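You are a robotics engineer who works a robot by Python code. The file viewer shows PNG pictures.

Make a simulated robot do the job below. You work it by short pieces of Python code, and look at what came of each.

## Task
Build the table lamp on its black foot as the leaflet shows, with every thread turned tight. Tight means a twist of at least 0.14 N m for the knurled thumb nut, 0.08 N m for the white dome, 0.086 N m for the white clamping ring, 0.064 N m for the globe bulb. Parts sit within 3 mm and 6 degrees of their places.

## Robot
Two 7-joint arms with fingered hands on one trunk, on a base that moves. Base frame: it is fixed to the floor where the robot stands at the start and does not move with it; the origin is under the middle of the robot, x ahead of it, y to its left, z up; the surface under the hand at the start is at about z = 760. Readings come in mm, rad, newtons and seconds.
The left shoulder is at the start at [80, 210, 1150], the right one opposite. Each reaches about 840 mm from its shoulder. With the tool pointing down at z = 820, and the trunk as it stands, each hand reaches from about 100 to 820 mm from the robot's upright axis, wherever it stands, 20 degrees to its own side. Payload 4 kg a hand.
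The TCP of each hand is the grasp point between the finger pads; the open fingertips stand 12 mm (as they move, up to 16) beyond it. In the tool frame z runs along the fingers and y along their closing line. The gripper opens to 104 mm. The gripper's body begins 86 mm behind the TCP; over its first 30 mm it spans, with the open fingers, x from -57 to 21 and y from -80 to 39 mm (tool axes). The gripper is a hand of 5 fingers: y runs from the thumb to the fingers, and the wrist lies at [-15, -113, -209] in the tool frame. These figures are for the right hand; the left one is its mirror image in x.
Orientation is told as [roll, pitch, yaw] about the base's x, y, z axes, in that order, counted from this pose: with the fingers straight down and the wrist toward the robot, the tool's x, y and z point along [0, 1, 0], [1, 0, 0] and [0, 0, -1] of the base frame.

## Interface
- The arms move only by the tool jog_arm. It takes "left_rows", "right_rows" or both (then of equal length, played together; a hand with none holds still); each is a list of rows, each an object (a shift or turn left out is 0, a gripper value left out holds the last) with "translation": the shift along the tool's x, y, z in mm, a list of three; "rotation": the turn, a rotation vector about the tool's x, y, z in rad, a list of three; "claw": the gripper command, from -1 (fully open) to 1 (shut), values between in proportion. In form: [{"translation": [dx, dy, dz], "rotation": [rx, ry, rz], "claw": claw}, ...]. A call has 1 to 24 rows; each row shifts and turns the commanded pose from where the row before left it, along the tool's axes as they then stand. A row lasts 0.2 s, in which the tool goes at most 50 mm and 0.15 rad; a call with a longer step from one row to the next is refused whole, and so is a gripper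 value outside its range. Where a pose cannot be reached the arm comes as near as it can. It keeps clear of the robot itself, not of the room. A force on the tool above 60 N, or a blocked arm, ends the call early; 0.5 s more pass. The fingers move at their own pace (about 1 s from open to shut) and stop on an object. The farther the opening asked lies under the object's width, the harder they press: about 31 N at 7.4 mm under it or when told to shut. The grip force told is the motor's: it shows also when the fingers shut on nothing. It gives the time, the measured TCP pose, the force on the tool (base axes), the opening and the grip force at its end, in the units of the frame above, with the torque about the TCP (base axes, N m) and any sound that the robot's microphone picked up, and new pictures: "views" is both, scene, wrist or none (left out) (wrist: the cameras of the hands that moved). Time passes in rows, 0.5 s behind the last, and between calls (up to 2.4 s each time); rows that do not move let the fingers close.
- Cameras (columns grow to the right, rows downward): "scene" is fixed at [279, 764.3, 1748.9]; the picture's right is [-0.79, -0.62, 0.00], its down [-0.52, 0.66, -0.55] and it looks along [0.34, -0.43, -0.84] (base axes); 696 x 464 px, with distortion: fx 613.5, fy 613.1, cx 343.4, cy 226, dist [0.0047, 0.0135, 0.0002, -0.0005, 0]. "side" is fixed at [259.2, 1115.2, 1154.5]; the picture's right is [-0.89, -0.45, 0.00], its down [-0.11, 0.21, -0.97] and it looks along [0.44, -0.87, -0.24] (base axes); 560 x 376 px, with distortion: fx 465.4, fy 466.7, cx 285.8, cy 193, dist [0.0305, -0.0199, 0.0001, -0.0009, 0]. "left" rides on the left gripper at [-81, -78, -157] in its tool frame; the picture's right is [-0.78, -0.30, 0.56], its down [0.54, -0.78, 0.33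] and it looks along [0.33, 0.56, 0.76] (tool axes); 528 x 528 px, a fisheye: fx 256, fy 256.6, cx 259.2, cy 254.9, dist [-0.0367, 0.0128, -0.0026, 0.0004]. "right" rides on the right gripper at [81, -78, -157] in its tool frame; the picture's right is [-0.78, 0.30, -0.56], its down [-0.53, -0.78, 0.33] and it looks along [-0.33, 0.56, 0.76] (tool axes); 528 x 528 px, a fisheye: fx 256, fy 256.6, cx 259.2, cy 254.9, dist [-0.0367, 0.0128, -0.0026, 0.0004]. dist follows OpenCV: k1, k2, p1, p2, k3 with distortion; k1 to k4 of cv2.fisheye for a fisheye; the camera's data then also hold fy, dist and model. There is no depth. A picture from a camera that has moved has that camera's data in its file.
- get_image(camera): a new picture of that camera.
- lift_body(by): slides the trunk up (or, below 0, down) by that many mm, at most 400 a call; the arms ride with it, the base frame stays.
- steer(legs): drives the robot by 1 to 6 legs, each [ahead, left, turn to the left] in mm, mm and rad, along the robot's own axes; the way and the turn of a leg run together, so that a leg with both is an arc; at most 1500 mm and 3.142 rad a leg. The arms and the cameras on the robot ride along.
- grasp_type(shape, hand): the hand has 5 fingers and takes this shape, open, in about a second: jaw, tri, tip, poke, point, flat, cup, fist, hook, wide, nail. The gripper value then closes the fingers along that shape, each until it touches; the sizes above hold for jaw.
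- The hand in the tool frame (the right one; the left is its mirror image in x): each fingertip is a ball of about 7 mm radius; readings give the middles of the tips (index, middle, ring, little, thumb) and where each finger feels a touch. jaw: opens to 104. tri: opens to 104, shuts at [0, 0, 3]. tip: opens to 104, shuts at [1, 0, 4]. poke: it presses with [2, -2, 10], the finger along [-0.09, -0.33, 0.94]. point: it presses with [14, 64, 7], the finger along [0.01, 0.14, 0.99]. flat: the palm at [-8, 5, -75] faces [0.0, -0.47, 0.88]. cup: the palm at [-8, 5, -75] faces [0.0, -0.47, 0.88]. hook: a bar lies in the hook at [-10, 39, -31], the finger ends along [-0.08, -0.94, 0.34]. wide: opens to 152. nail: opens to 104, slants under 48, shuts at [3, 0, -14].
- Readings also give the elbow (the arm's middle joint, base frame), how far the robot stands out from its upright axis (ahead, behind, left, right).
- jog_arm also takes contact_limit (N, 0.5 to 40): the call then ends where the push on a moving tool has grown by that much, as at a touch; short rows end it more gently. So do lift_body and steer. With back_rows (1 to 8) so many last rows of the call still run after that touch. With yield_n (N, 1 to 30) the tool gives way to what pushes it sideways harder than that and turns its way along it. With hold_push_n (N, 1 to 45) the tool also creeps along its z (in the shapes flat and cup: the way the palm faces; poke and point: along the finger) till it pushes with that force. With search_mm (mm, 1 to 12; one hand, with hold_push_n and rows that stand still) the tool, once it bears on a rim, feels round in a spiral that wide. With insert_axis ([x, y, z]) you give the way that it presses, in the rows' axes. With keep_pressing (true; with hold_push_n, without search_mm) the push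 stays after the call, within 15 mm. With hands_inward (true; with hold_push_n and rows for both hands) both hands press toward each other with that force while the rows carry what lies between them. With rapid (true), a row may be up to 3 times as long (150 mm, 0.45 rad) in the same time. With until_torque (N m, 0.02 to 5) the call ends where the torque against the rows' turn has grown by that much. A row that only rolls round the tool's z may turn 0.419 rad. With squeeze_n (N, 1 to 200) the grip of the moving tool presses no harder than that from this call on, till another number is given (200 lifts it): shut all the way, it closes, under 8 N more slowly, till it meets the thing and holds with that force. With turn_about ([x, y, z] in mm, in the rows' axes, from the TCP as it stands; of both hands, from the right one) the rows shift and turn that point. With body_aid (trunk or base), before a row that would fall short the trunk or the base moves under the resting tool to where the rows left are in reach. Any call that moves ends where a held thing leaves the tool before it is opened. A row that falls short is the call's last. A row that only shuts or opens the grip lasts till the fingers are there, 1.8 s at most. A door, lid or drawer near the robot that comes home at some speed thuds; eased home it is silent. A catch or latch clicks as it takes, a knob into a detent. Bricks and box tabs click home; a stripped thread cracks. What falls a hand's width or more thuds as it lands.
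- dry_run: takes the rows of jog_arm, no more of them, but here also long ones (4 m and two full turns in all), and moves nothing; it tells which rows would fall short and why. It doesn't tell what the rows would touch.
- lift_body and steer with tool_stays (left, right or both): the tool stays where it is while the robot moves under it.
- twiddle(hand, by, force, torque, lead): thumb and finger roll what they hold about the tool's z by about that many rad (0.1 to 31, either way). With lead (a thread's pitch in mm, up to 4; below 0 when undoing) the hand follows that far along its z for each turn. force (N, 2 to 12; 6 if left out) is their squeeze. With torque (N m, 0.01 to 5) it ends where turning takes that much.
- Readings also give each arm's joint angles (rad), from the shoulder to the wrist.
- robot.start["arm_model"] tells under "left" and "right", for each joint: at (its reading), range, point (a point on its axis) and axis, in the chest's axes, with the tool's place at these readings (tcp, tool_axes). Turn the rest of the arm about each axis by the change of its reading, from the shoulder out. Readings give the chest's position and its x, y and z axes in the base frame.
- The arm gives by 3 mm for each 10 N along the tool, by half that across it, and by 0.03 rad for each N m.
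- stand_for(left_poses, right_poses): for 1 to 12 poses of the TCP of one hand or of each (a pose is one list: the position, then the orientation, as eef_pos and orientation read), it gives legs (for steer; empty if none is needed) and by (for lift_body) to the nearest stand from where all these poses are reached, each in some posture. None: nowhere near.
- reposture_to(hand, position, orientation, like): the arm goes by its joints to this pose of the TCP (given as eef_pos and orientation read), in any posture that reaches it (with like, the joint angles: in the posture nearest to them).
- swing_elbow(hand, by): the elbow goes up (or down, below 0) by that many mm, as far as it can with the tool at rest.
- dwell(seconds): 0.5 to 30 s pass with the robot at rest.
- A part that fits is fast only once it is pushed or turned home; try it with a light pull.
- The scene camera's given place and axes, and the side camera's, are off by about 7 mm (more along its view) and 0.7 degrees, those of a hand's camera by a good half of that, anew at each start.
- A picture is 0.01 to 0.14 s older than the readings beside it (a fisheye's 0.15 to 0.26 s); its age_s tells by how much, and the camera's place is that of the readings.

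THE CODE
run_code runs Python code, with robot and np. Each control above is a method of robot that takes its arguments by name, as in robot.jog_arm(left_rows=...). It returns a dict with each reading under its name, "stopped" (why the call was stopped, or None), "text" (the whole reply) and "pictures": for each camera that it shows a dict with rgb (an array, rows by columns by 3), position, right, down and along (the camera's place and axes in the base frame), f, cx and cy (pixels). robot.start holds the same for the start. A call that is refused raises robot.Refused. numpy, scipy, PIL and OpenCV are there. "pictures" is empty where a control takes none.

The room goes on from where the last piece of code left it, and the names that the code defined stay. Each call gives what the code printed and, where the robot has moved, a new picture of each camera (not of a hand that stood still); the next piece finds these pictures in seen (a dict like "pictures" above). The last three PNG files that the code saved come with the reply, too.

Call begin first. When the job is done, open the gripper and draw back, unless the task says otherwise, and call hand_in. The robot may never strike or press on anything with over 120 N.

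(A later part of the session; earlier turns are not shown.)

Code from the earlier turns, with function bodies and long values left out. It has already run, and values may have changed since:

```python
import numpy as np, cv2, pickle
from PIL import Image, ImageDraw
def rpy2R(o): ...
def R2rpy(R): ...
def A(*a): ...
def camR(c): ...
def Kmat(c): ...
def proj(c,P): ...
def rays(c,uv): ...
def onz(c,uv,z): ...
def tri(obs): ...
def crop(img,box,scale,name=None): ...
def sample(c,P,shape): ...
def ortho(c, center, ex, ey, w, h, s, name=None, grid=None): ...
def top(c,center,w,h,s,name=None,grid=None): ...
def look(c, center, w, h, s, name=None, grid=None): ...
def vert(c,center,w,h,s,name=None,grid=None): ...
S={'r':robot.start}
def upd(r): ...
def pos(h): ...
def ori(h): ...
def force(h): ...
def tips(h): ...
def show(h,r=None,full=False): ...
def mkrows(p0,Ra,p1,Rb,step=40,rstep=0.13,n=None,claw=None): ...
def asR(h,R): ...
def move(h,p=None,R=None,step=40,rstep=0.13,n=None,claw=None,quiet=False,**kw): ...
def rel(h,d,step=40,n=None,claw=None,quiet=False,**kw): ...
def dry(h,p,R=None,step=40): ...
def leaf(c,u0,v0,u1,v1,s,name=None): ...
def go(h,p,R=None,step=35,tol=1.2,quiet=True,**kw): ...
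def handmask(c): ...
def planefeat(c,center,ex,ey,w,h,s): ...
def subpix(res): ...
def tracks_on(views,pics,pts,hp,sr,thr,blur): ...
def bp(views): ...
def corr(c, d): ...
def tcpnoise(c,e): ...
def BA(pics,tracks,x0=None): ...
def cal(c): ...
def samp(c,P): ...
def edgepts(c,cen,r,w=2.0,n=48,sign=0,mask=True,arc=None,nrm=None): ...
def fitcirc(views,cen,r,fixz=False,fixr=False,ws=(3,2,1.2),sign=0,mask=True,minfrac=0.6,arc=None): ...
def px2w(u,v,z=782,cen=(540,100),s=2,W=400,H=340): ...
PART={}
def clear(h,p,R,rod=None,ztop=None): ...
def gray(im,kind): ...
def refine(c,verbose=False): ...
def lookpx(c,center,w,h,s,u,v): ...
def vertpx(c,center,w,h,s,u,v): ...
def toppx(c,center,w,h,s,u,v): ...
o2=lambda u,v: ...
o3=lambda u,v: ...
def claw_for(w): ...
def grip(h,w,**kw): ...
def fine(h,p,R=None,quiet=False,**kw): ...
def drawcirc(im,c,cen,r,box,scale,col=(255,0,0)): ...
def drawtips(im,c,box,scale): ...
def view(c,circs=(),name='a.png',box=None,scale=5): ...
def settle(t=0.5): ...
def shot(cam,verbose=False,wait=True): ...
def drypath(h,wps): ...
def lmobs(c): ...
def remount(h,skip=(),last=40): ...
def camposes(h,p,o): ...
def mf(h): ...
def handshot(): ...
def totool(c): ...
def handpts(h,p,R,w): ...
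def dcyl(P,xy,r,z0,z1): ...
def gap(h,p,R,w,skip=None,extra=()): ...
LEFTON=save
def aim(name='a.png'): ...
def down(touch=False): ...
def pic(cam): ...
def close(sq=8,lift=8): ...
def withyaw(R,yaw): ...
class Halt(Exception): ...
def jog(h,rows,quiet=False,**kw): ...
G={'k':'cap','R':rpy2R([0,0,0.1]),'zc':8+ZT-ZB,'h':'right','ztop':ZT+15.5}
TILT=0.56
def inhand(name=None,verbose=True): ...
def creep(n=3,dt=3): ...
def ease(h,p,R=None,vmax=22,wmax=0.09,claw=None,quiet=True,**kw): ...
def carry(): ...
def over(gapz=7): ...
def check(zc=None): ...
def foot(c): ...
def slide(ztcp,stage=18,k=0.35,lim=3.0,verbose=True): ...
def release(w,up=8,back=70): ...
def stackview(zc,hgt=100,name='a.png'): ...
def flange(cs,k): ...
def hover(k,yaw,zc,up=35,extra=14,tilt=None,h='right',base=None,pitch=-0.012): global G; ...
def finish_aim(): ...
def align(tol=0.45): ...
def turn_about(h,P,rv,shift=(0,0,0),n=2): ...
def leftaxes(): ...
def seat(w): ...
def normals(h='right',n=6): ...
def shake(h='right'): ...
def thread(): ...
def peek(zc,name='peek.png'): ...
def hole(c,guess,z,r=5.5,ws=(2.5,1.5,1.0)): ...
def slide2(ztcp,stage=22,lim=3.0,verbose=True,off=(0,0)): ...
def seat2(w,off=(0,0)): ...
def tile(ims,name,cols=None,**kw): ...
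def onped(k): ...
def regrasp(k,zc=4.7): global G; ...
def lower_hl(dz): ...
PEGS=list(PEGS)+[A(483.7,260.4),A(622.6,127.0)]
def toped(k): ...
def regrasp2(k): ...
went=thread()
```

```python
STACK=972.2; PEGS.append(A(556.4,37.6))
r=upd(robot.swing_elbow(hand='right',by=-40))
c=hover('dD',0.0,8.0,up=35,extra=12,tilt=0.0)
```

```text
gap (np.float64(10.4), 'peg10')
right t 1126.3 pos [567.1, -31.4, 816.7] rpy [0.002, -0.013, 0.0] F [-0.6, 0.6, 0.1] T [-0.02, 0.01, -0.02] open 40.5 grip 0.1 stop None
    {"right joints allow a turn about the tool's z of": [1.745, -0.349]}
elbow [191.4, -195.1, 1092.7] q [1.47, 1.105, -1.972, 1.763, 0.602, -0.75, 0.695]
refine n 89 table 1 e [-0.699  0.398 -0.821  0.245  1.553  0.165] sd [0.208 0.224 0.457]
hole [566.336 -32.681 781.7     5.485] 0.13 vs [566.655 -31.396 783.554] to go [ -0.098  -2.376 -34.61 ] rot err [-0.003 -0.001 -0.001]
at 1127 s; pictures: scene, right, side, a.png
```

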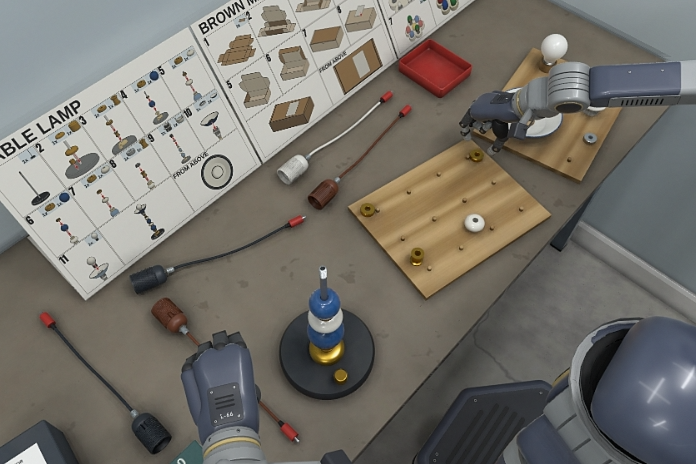

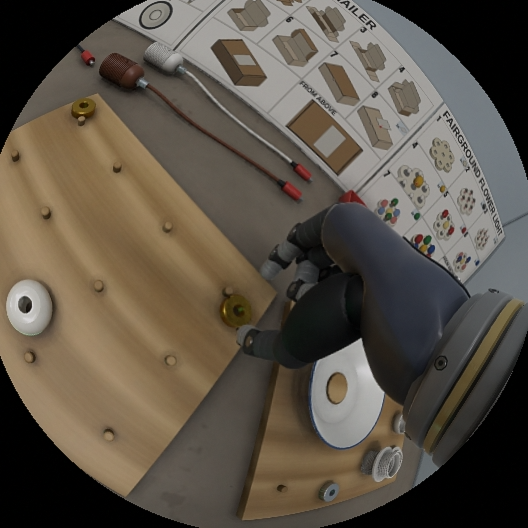

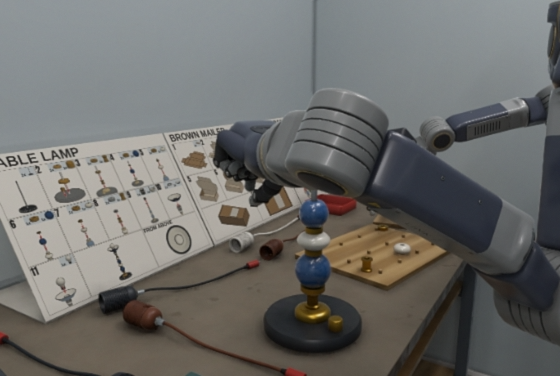

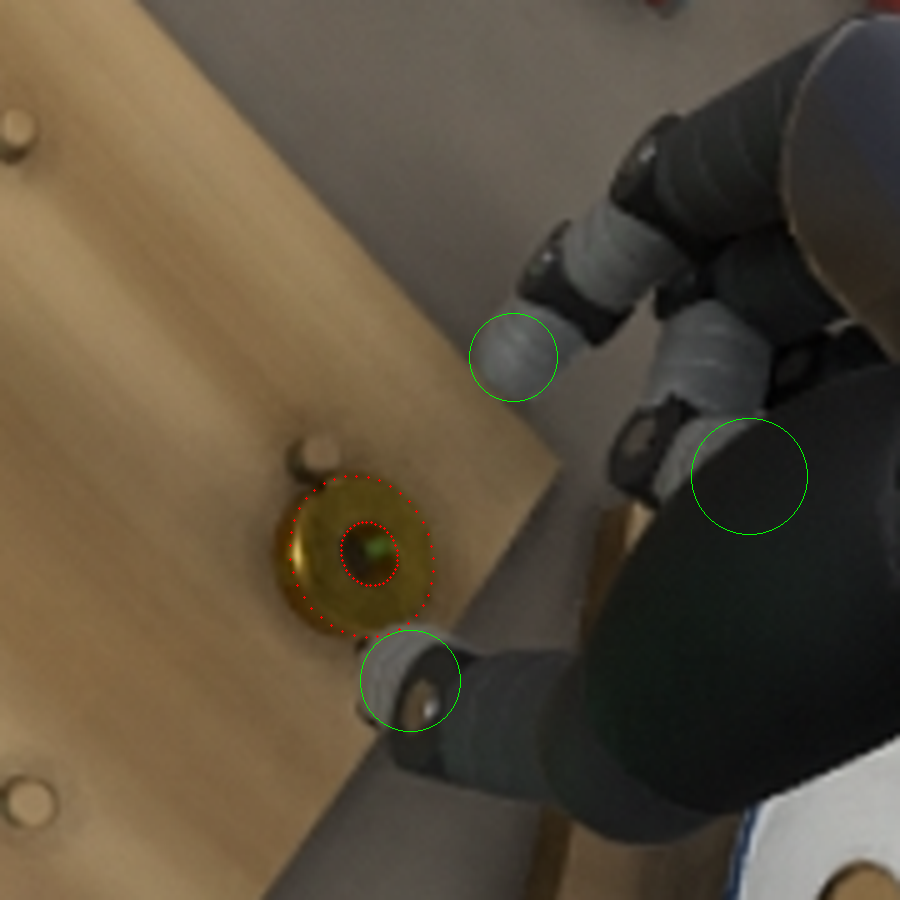

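```python
PART['dD'][:2]=(566.3,-32.6)
c=down(touch=True); close(sq=6,lift=5); ims=creep(2,1.5)
```

```text
refine n 90 table 1 e [0.462 0.904 0.364 0.746 0.235 1.874] sd [0.243 0.224 0.424]
hole [565.851 -32.376 781.7     5.236] 0.25 vs [566.3   -32.6   783.554] to go [-0.632  0.145 -4.35 ] rot err [-0.003 -0.    -0.001]
right t 1131.5 pos [566.4, -33.6, 785.0] rpy [0.002, -0.013, 0.0] F [1.3, -0.9, 0.8] T [0.03, 0.02, -0.01] open 40.5 grip 0.1 stop stopped in row 7 (right hand): the force on the tool changed by as much as was asked; the commanded pose now lies on the row's line, as far along as the tool got
    {'right_touch': [None, None, None, None, [3.6, -31.1, 11.5]], "right joints allow a turn about the tool's z of": [2.793, -0.349], 'stopped in row 7 (right hand)': "the force on the tool changed by as much as was asked; the commanded pose now lies on the row's line, as far along as the tool got"}
touch [566.4 -33.6 785. ] [ 0.21 -0.86  1.15]
refine n 89 table 1 e [ 0.301  0.913  0.525  0.033 -0.097  0.47 ] sd [0.255 0.225 0.421]
hole [566.34  -31.842 781.7     4.931] 0.18 vs [566.3   -32.6   783.554] to go [ 1.12   0.686 -1.415] rot err [-0.003 -0.001 -0.002]
right t 1134.4 pos [566.2, -33.3, 785.2] rpy [0.002, -0.012, 0.0] F [-0.3, 0.7, 2.6] T [-0.01, 0.05, -0.01] open 23.5 grip 5.9 stop None
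    {'left_mean force': [0.09, 0.11, 0.08], 'right_mean force': [-0.7, -0.2, 1.9], 'right_touch': [[-0.2, 14.2, 3.6], None, None, None, [1.0, -16.0, 6.5]], "right joints allow a turn about the tool's z of": [2.793, -0.349]}
closed: hole local [0.635 1.301 2.942] [566.437 -31.716 781.7     5.34 ] [-0.45 -0.29  1.86] 6.4
lifted [565.9 -33.7 790. ] [ 0.08 -0.26 -0.19] 23.2 5.8 [[0.2, 13.9, 3.5], None, None, None, [0.6, -13.7, 2.5]]
t 1137.4 in hand [-0.298  0.913  2.935] r 5.88 e 0.16 world [566.266 -33.365 786.874] tp [565.318 -33.076 789.799] open 23.2 6.6
    [0.16, -0.04, -0.19] [[-0.5, 14.2, 3.8], None, None, None, [0.1, -13.8, 3.1]]
t 1139.4 in hand [-0.574  0.912  2.934] r 5.97 e 0.11 world [566.296 -33.566 786.944] tp [565.35  -33.001 789.869] open 23.1 5.7
    [0.22, -0.01, -0.2] [[-0.4, 13.9, 3.9], None, None, None, [-0.8, -14.2, 3.1]]
t 1141.4 in hand [-0.613  0.902  2.934] r 5.96 e 0.1 world [566.255 -33.67  786.866] tp [565.318 -33.066 789.791] open 23.1 5.8
at 1141 s; pictures: scene, right, side, a.png
```

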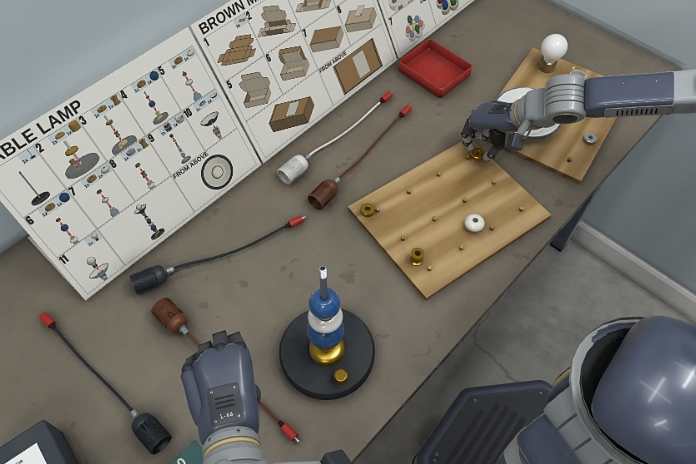

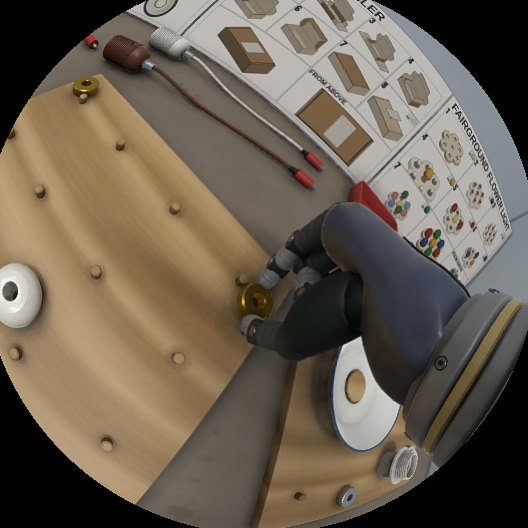

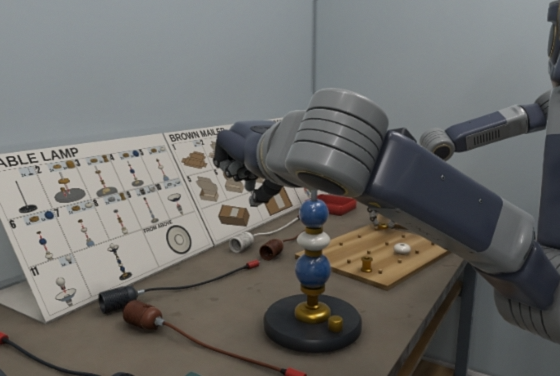

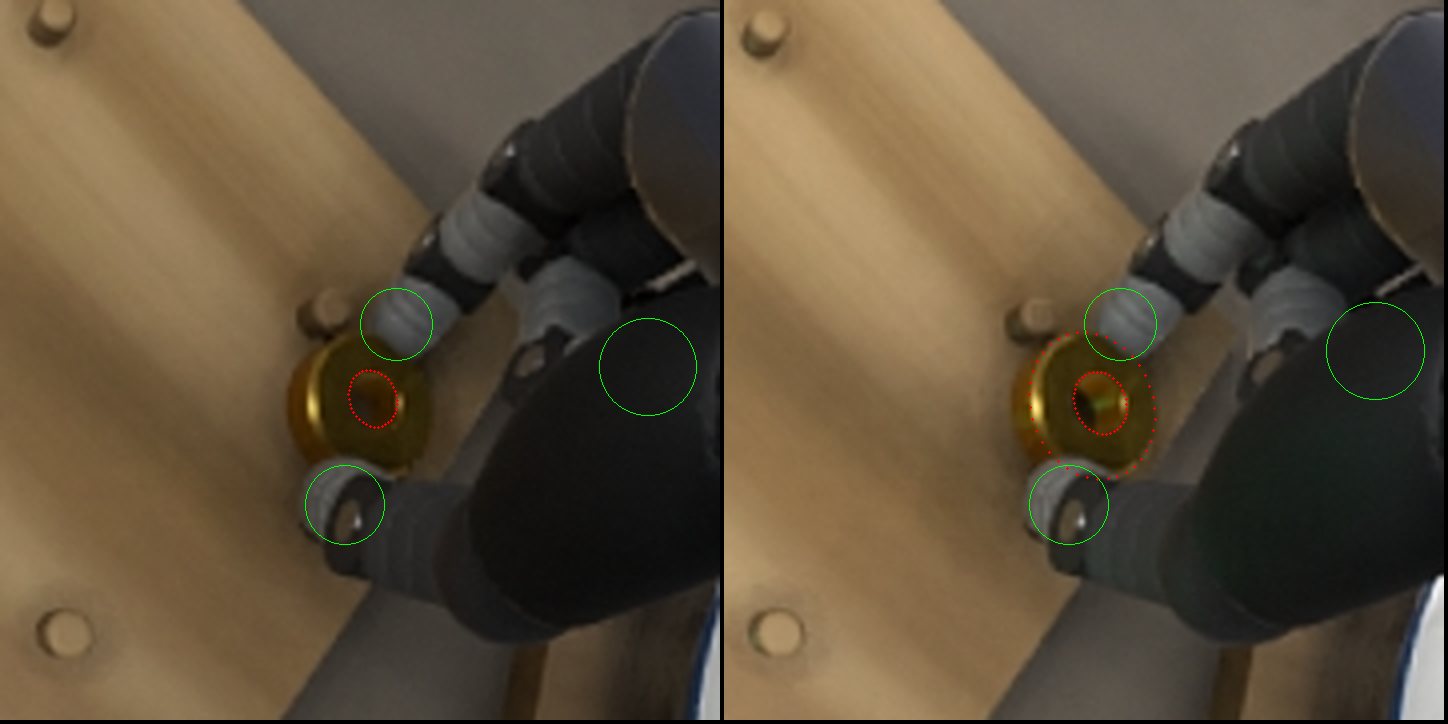

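```python
ZP=797.3; toped('dD'); ZP=796.6
```

```text
t 1149.7 in hand [-0.461  0.95   2.945] r 6.12 e 0.12 world [534.399 180.223 815.466] tp [533.318 180.229 818.401] open 23.1 5.7
spool [523.783 242.803 797.3     5.718] 0.1204192231942911
t 1152.9 in hand [0.202 0.168 2.936] r 4.98 e 0.21 world [522.351 243.198 815.145] tp [522.263 242.945 818.08 ] open 23.1 5.9
t 1154.5 in hand [-0.816  0.599  2.943] r 5.16 e 0.18 world [523.911 241.255 808.369] tp [522.99  241.731 811.303] open 22.7 6.1
last [-0.011  1.195 -1.069]
right t 1155.9 pos [523.7, 241.8, 811.1] rpy [-0.005, -0.007, 0.448] F [0.6, 0.3, 0.8] T [0.0, 0.0, -0.03] open 23.7 grip 5.6 stop stopped in row 5 (right hand): the force on the tool changed by as much as was asked; the commanded pose now lies on the row's line, as far along as the tool got
    {'right_touch': [[0.1, 14.3, 4.1], None, None, None, [-0.4, -13.8, 3.0]], "right joints allow a turn about the tool's z of": [1.396, -0.698], 'stopped in row 5 (right hand)': "the force on the tool changed by as much as was asked; the commanded pose now lies on the row's line, as far along as the tool got"}
t 1156.4 in hand [-0.281  0.805  2.942] r 4.91 e 0.2 world [524.221 242.081 807.462] tp [523.348 241.986 810.397] open 23.7 6.3
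[0.31 0.2  1.05]
at 1157 s; pictures: scene, right, side, a.png
```

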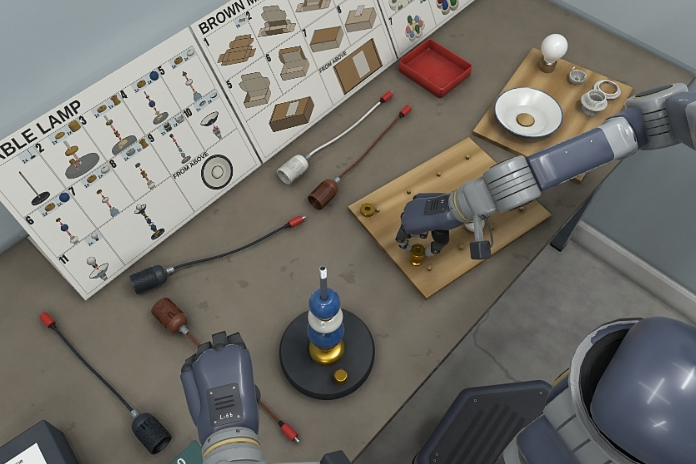

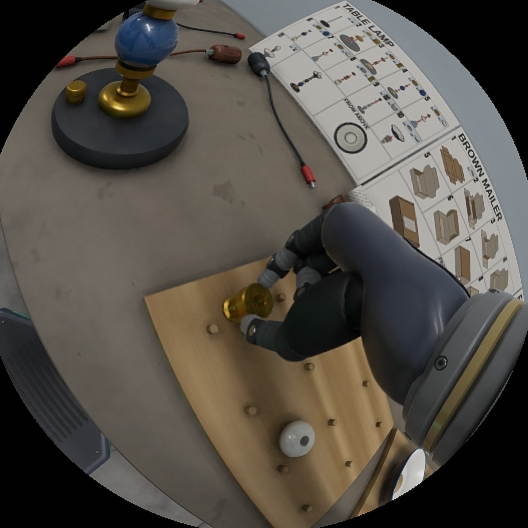

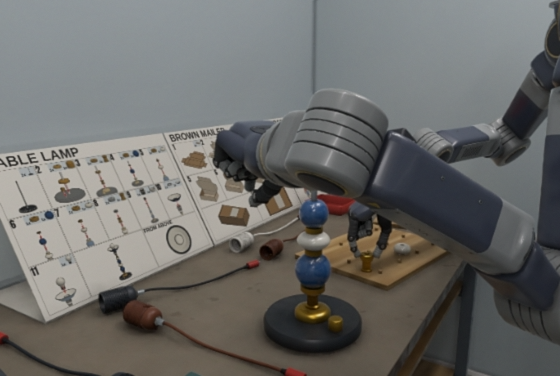

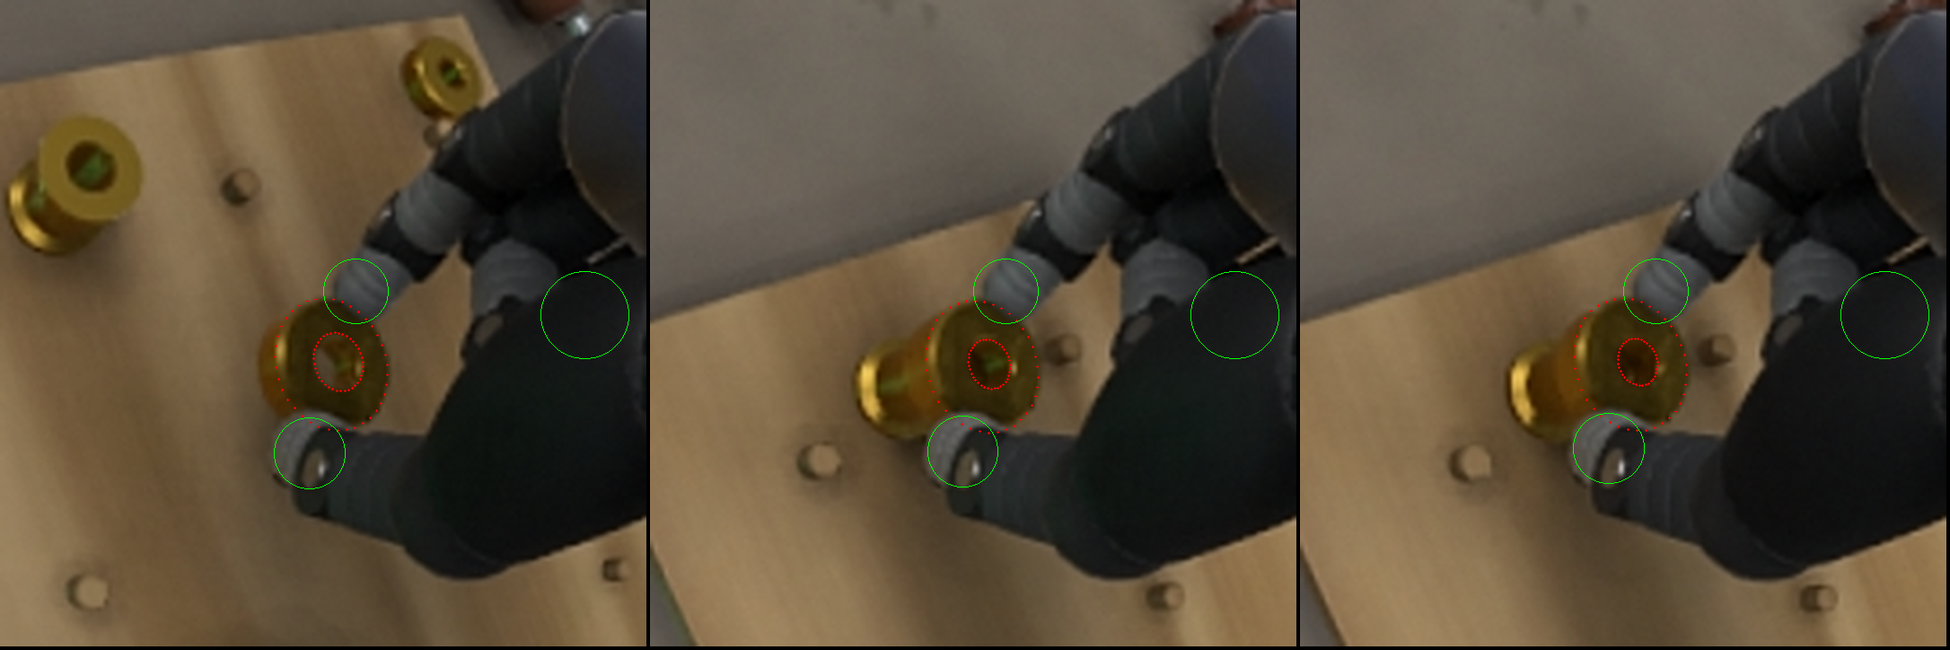

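```python
regrasp2('dD')
```

```text
gap (np.float64(7.1), 'sp1')
right t 1162.4 pos [525.7, 241.2, 817.7] rpy [0.563, -0.018, 0.353] F [0.3, -0.3, 0.8] T [-0.02, -0.02, 0.0] open 41.0 grip 0.1 stop None
    {"right joints allow a turn about the tool's z of": [2.793, -0.175]}
elbow [269.5, -143.6, 1033.9] q [1.15, 0.871, -1.993, 1.724, 0.998, -0.527, 0.527]
refine n 84 table 6 e [-0.315  0.671  0.321 -0.669 -1.181 -0.448] sd [0.157 0.248 0.322]
hole [524.436 242.961 806.6     5.582] 0.11 vs [523.9  242.45 806.6 ] to go [  0.207   0.463 -12.852] rot err [-0.005  0.004 -0.002]
refine n 77 table 5 e [-0.083 -0.561  0.762 -0.515 -0.942 -1.313] sd [0.159 0.247 0.316]
hole [524.48  242.997 806.6     5.666] 0.1 vs [523.9  242.45 806.6 ] to go [ 0.006  0.618 -0.401] rot err [-0.005  0.004 -0.001]
refine n 77 table 6 e [-0.171 -0.598  0.666 -0.505 -1.14  -1.331] sd [0.155 0.243 0.314]
hole [524.489 243.002 806.6     5.667] 0.1 vs [523.9  242.45 806.6 ] to go [0.521 0.257 0.201] rot err [-0.005  0.004 -0.001]
right t 1167.2 pos [523.9, 239.7, 804.8] rpy [0.563, -0.018, 0.353] F [-0.8, -0.3, 0.4] T [0.0, -0.01, 0.03] open 23.5 grip 7.8 stop None
    {'left_mean force': [0.12, 0.1, 0.2], 'right_mean force': [-0.29, -0.02, 0.26], 'right_touch': [[-0.2, 14.3, 4.2], None, None, None, [0.1, -14.5, 4.0]], "right joints allow a turn about the tool's z of": [2.793, 0.0]}
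closed: hole local [ 2.399  1.135 -0.507] [524.807 242.983 806.6     5.695] [-0.06 -0.07 -0.07] 8.1
lifted [525.3 241.3 812. ] [ 0.25 -0.53 -0.2 ] 22.7 7.4 [[0.3, 13.8, 3.6], None, None, None, [0.8, -14.5, 3.7]]
t 1170.5 in hand [ 2.455  1.18  -0.471] r 5.68 e 0.1 world [524.876 243.129 813.259] tp [524.423 241.02  811.531] open 22.7 7.3
touch [[0.1, 14.1, 4.0], [0.1, -13.7, 3.2]] tips [[0.7, 17.6, 4.5], [0.0, -18.6, 3.1]] contact minus centre, height [0.07 0.07]
    [0.0, -0.12, -0.17] [[0.3, 13.8, 3.8], None, None, None, [-0.1, -14.7, 3.4]]
t 1176.0 in hand [ 2.476  1.167 -0.459] r 5.68 e 0.09 world [524.711 243.548 813.404] tp [524.279 241.421 811.675] open 22.7 8.6
at 1176 s; pictures: scene, right, side, a.png
```

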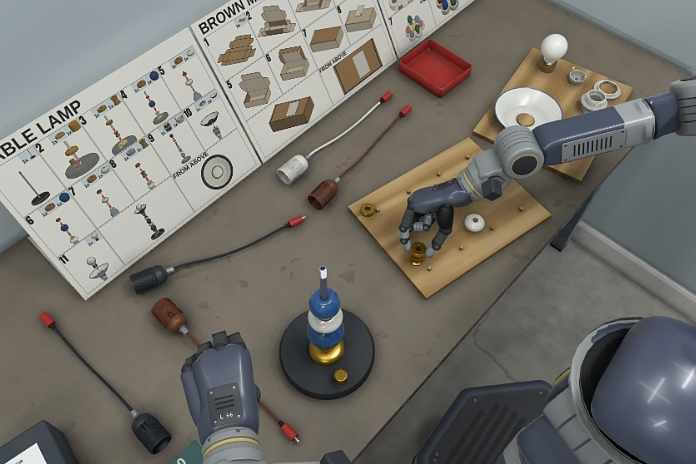

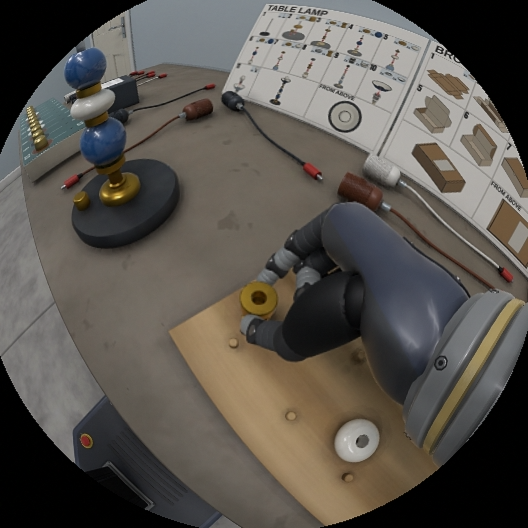

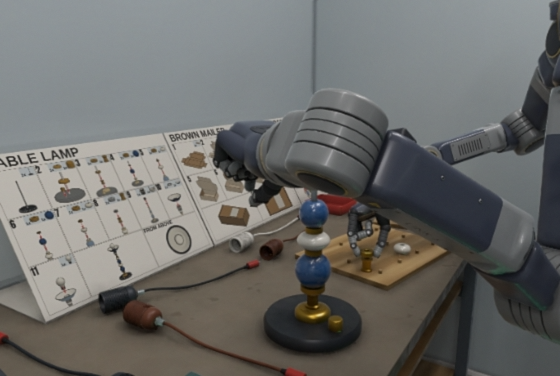

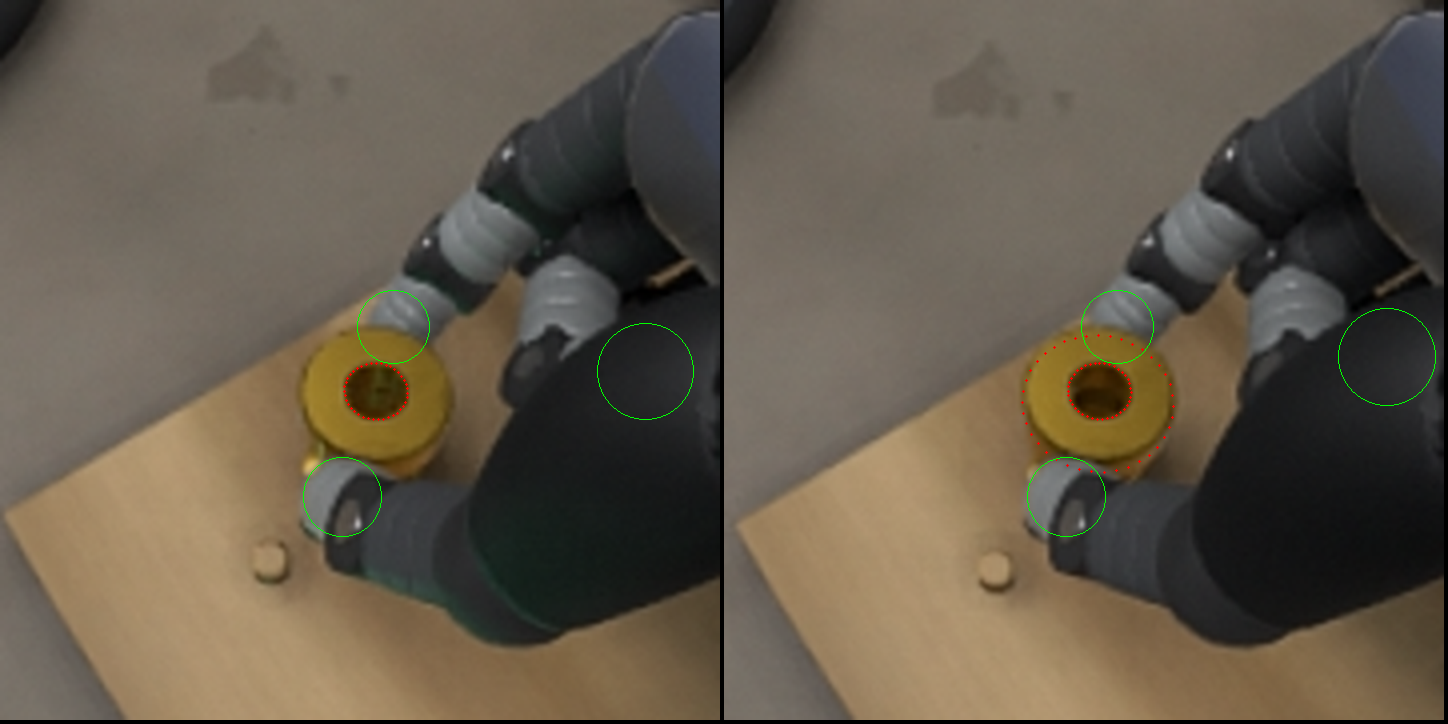

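```python
carry(); d=over(6); align()
```

```text
t 1181.0 in hand [ 2.424  1.133 -0.492] r 5.79 e 0.1 world [590.48  353.983 889.277] tp [590.254 351.881 887.564] open 22.7 7.8
t 1185.3 in hand [ 2.506  1.183 -0.44 ] r 5.78 e 0.14 world [ 571.867  393.838 1112.406] tp [ 571.636  391.627 1110.695] open 22.7 8.4
[457.0, -44.6, 1171.6]
right t 1190.3 pos [538.9, 476.1, 1069.6] rpy [0.56, -0.014, 0.45] F [0.2, 0.4, -0.8] T [0.02, 0.0, 0.02] open 22.7 grip 7.5 stop None
    {'right_touch': [[0.0, 15.0, 3.8], None, None, None, [0.6, -14.3, 2.8]], "right joints allow a turn about the tool's z of": [2.269, -2.618]}
[477.5, 21.6, 1162.0]
t 1190.8 in hand [ 2.449  1.165 -0.476] r 5.74 e 0.1 world [ 539.164  477.828 1072.511] tp [ 538.925  475.69  1070.792] open 22.7 8.3
rod - bore [  0.436   1.172 -16.011]
grid centre z 1065
foot [539.863 479.725 778.5    79.663] d [0.493 1.385]
t 1191.8 in hand [ 2.433  1.137 -0.486] r 5.76 e 0.11 world [ 539.55   477.849 1070.934] tp [ 539.332  475.741 1069.215] open 22.7 8.3
rod - bore [  0.05    1.151 -14.434]
grid centre z 1060
foot [540.225 479.325 778.5    79.549] d [0.288 1.163]
t 1193.0 in hand [ 2.427  1.141 -0.49 ] r 5.77 e 0.1 world [ 539.654  479.74  1070.738] tp [ 539.429  477.636 1069.018] open 22.7 7.2
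rod - bore [ -0.054  -0.74  -14.238]
grid centre z 1060
foot [540.338 479.44  778.5    79.769] d [ 0.24 -0.67]
t 1194.3 in hand [ 2.45   1.172 -0.475] r 5.75 e 0.11 world [ 539.27   478.734 1070.02 ] tp [ 539.029  476.593 1068.301] open 22.7 8.0
rod - bore [  0.33    0.266 -13.52 ]
grid centre z 1060
at 1194 s; pictures: scene, right, side, b.png, a.png
```

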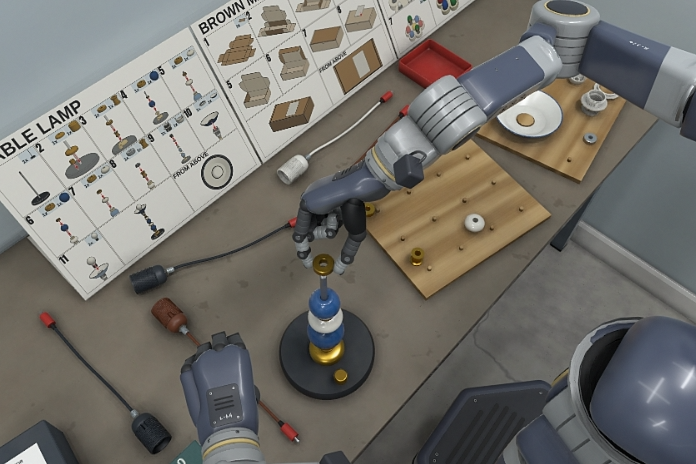

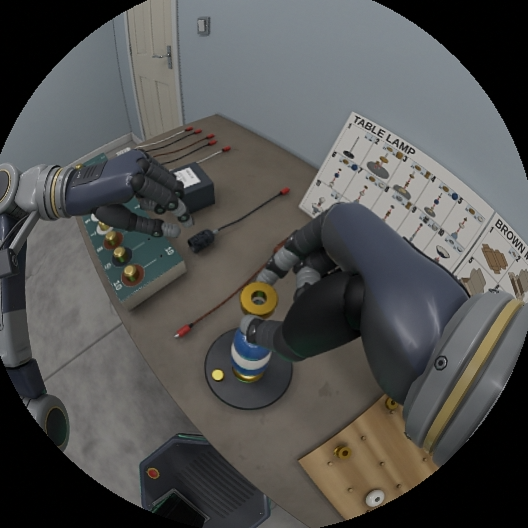

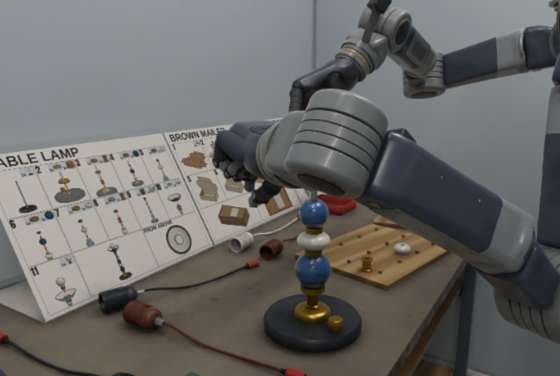

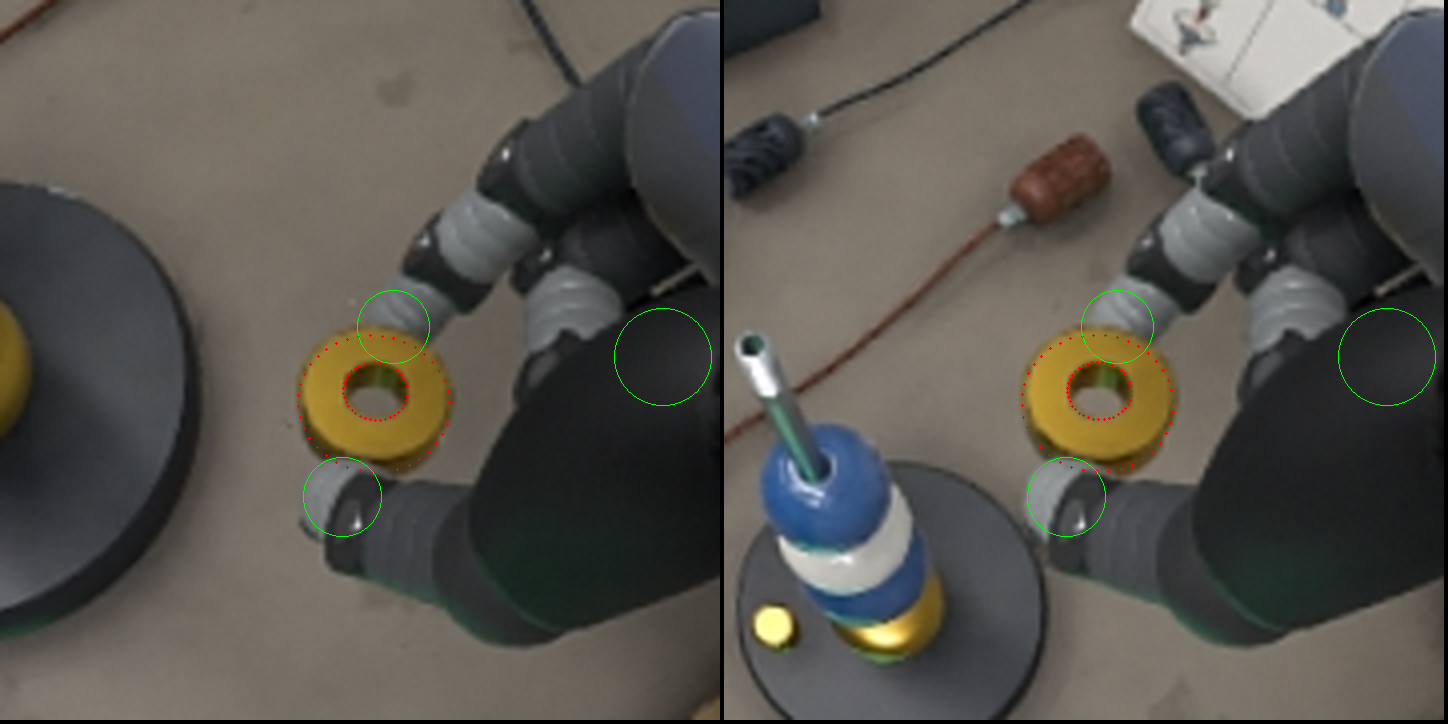

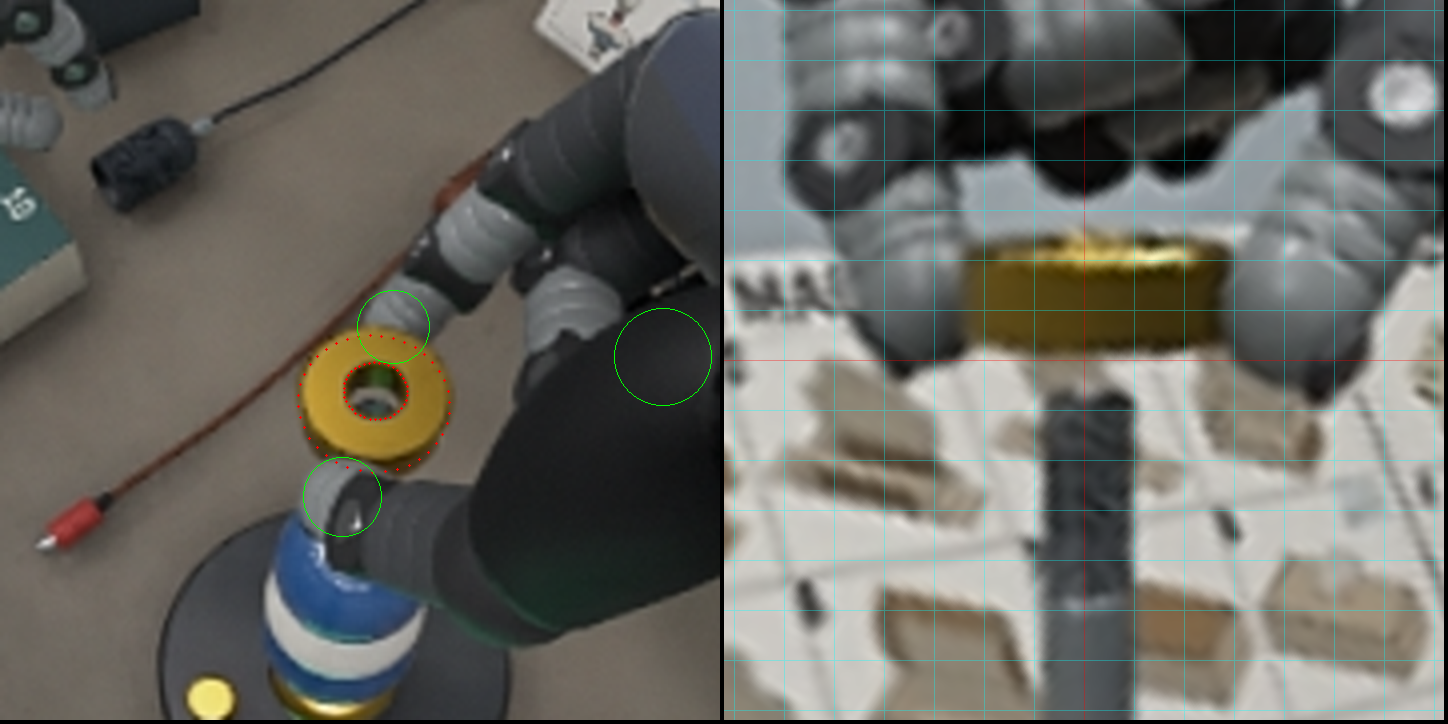

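```python
rel('right',[0.5,0.3,0],n=1,quiet=True); went=thread()
G['cl']=G['loc']+G['c']['tR'].T@A(0,0,-5); print(G['cl'])
if went>9: ok=seat2(46,off=(0.3,0.2))
else: peek(1055)
```

```text
in by 12.1 [ 0.04 -0.05 -0.35]
[-0.205  1.104  3.761]
[ 540.161  477.462 1053.969] err [-0.502 -0.403] -> 1032.9 [0.88 0.66 0.66]   22.7 8.2
[ 539.531  476.482 1032.094] err [0.127 0.574] -> 1011.2 [ 0.18 -0.12 -0.12]   22.6 8.0
[ 540.362  476.067 1010.618] err [-0.702  0.989] -> 988.7 [1.63 0.38 0.7 ]   22.6 8.3
[539.342 477.161 988.11 ] err [ 0.316 -0.103] -> 984.5 [-0.12  0.04 -0.01]   22.6 8.2
seat 980.4807383816848 [540.182 476.99  978.796] [0.06 0.31 1.78]
right t 1215.9 pos [541.2, 476.6, 978.1] rpy [0.561, -0.015, 0.45] F [-0.2, -0.5, 0.2] T [0.01, 0.01, -0.01] open 45.2 grip 0.1 stop None
    {'left_mean force': [-0.1, -0.09, 0.06], 'right_mean force': [0.07, 0.35, 0.82], "right joints allow a turn about the tool's z of": [2.618, -0.524]}
at 1221 s; pictures: scene, right, side, a.png
```

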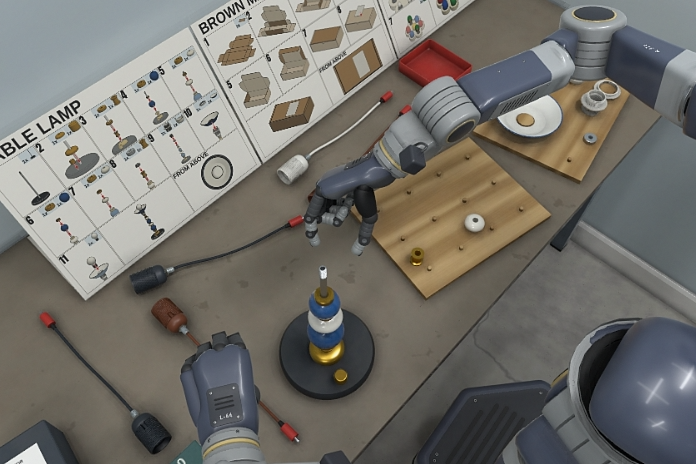

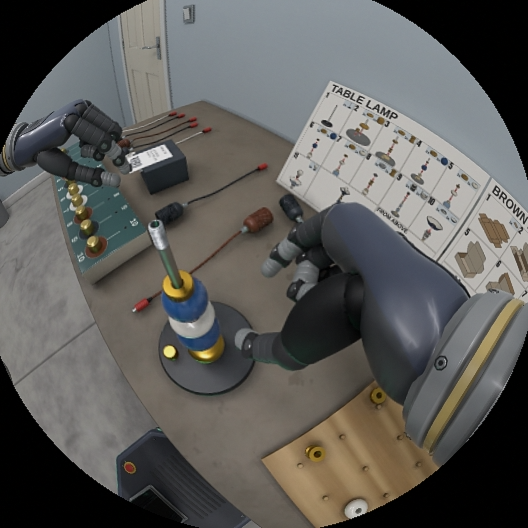

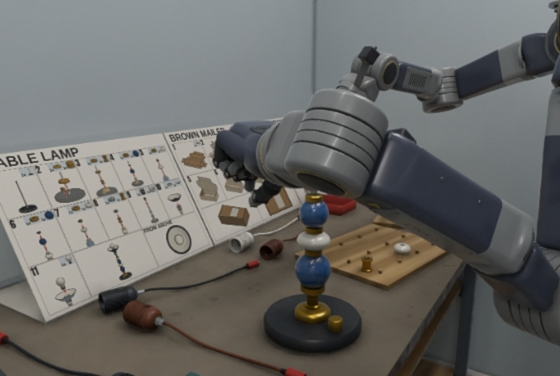

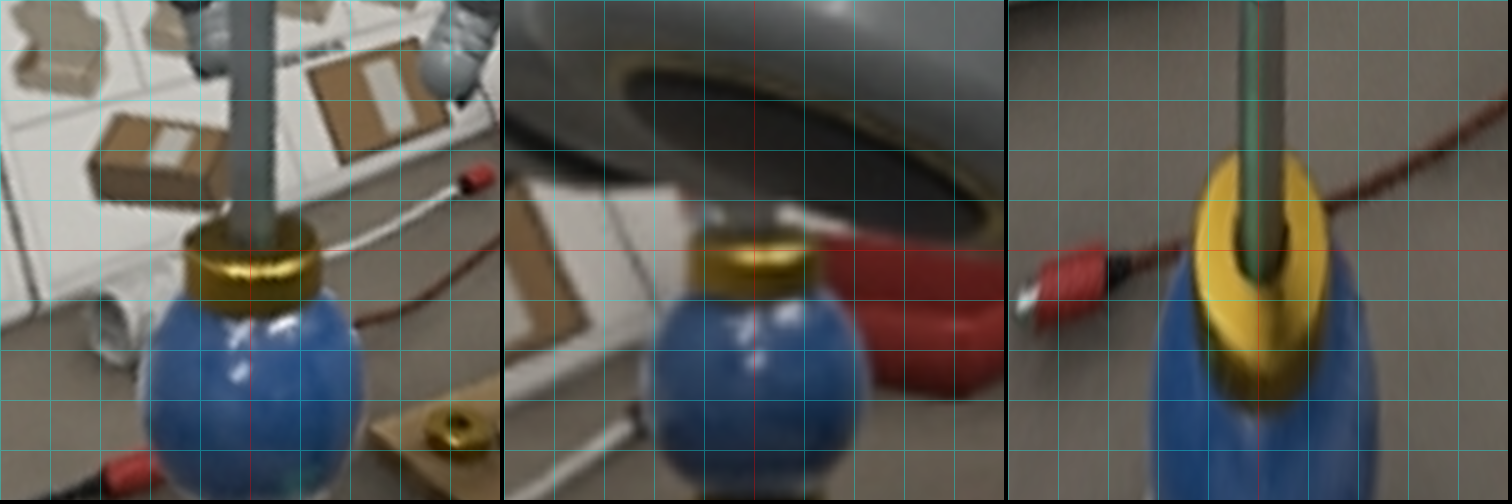

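```python
STACK=981.8
k='smW'; print([(y,float(gap('right',A(*PART[k][:2],785),rpy2R([TILT,-0.012,y]),50,k)[0])) for y in (-0.5,-0.3,-0.15,0,0.2,0.45,0.7,0.9,1.1,1.3)])
print([np.round(p,0) for p in PEGS])
```

```text
[(-0.5, 13.8), (-0.3, 12.7), (-0.15, 8.2), (0, 3.7), (0.2, -2.0), (0.45, -6.3), (0.7, -4.2), (0.9, 1.8), (1.1, 8.1), (1.3, 14.2)]
[array([641, 199]), array([568., 220.]), array([494., 242.]), array([546., 148.]), array([472., 170.]), array([452.,  98.]), array([525,  77]), array([598.,  56.]), array([504.,   6.]), array([430.,  26.]), array([578, -17]), array([484., 260.]), array([623., 127.]), array([513., 187.]), array([556.,  38.])]
at 1221 s; pictures: none, as the robot has not moved
```

```python
c=hover('smW',-0.25,11.0,up=35,extra=14); i1=Image.open('a.png').copy(); c=down(); tile([i1,Image.open('a.png')],'a.png'); print(mf('right'),S['r'].get('right_touch'))
```

```text
gap (np.float64(9.9), 'peg5')
right t 1226.2 pos [482.1, 112.1, 822.2] rpy [0.561, -0.008, -0.254] F [-0.3, -0.5, 0.4] T [-0.01, 0.03, -0.01] open 48.8 grip 0.0 stop None
    {"right joints allow a turn about the tool's z of": [2.269, -5.585]}
elbow [132.7, -184.6, 1076.3] q [1.726, 1.025, -2.412, 2.035, 0.047, -0.506, 1.602]
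refine n 136 table 6 e [ 0.635 -0.611 -0.001 -0.406  0.555 -0.263] sd [0.105 0.2   0.288]
hole [481.722 112.865 791.7     5.475] 0.11 vs [481.953 113.109 792.166] to go [ -0.44   -1.239 -37.574] rot err [-0.002 -0.004  0.004]
refine n 107 table 7 e [-0.972  1.157  0.069  0.774  2.195  0.643] sd [0.114 0.213 0.27 ]
hole [481.67  112.895 791.7     5.48 ] 0.1 vs [481.953 113.109 792.166] to go [-0.557  0.106 -2.725] rot err [-0.002 -0.004  0.004]
right t 1230.1 pos [480.5, 111.6, 785.3] rpy [0.561, -0.008, -0.253] F [-0.1, -0.6, -0.8] T [-0.04, -0.02, -0.02] open 48.8 grip 0.0 stop None
    {"right joints allow a turn about the tool's z of": [2.443, -5.411]}
refine n 106 table 7 e [-0.331  0.145 -0.818  0.091 -1.212  1.379] sd [0.118 0.225 0.28 ]
hole [481.781 113.028 791.7     5.552] 0.11 vs [481.953 113.109 792.166] to go [ 0.203 -0.19  -0.621] rot err [-0.002 -0.004  0.004]
[0.28 0.16 0.15] None
at 1231 s; pictures: scene, right, side, a.png
```

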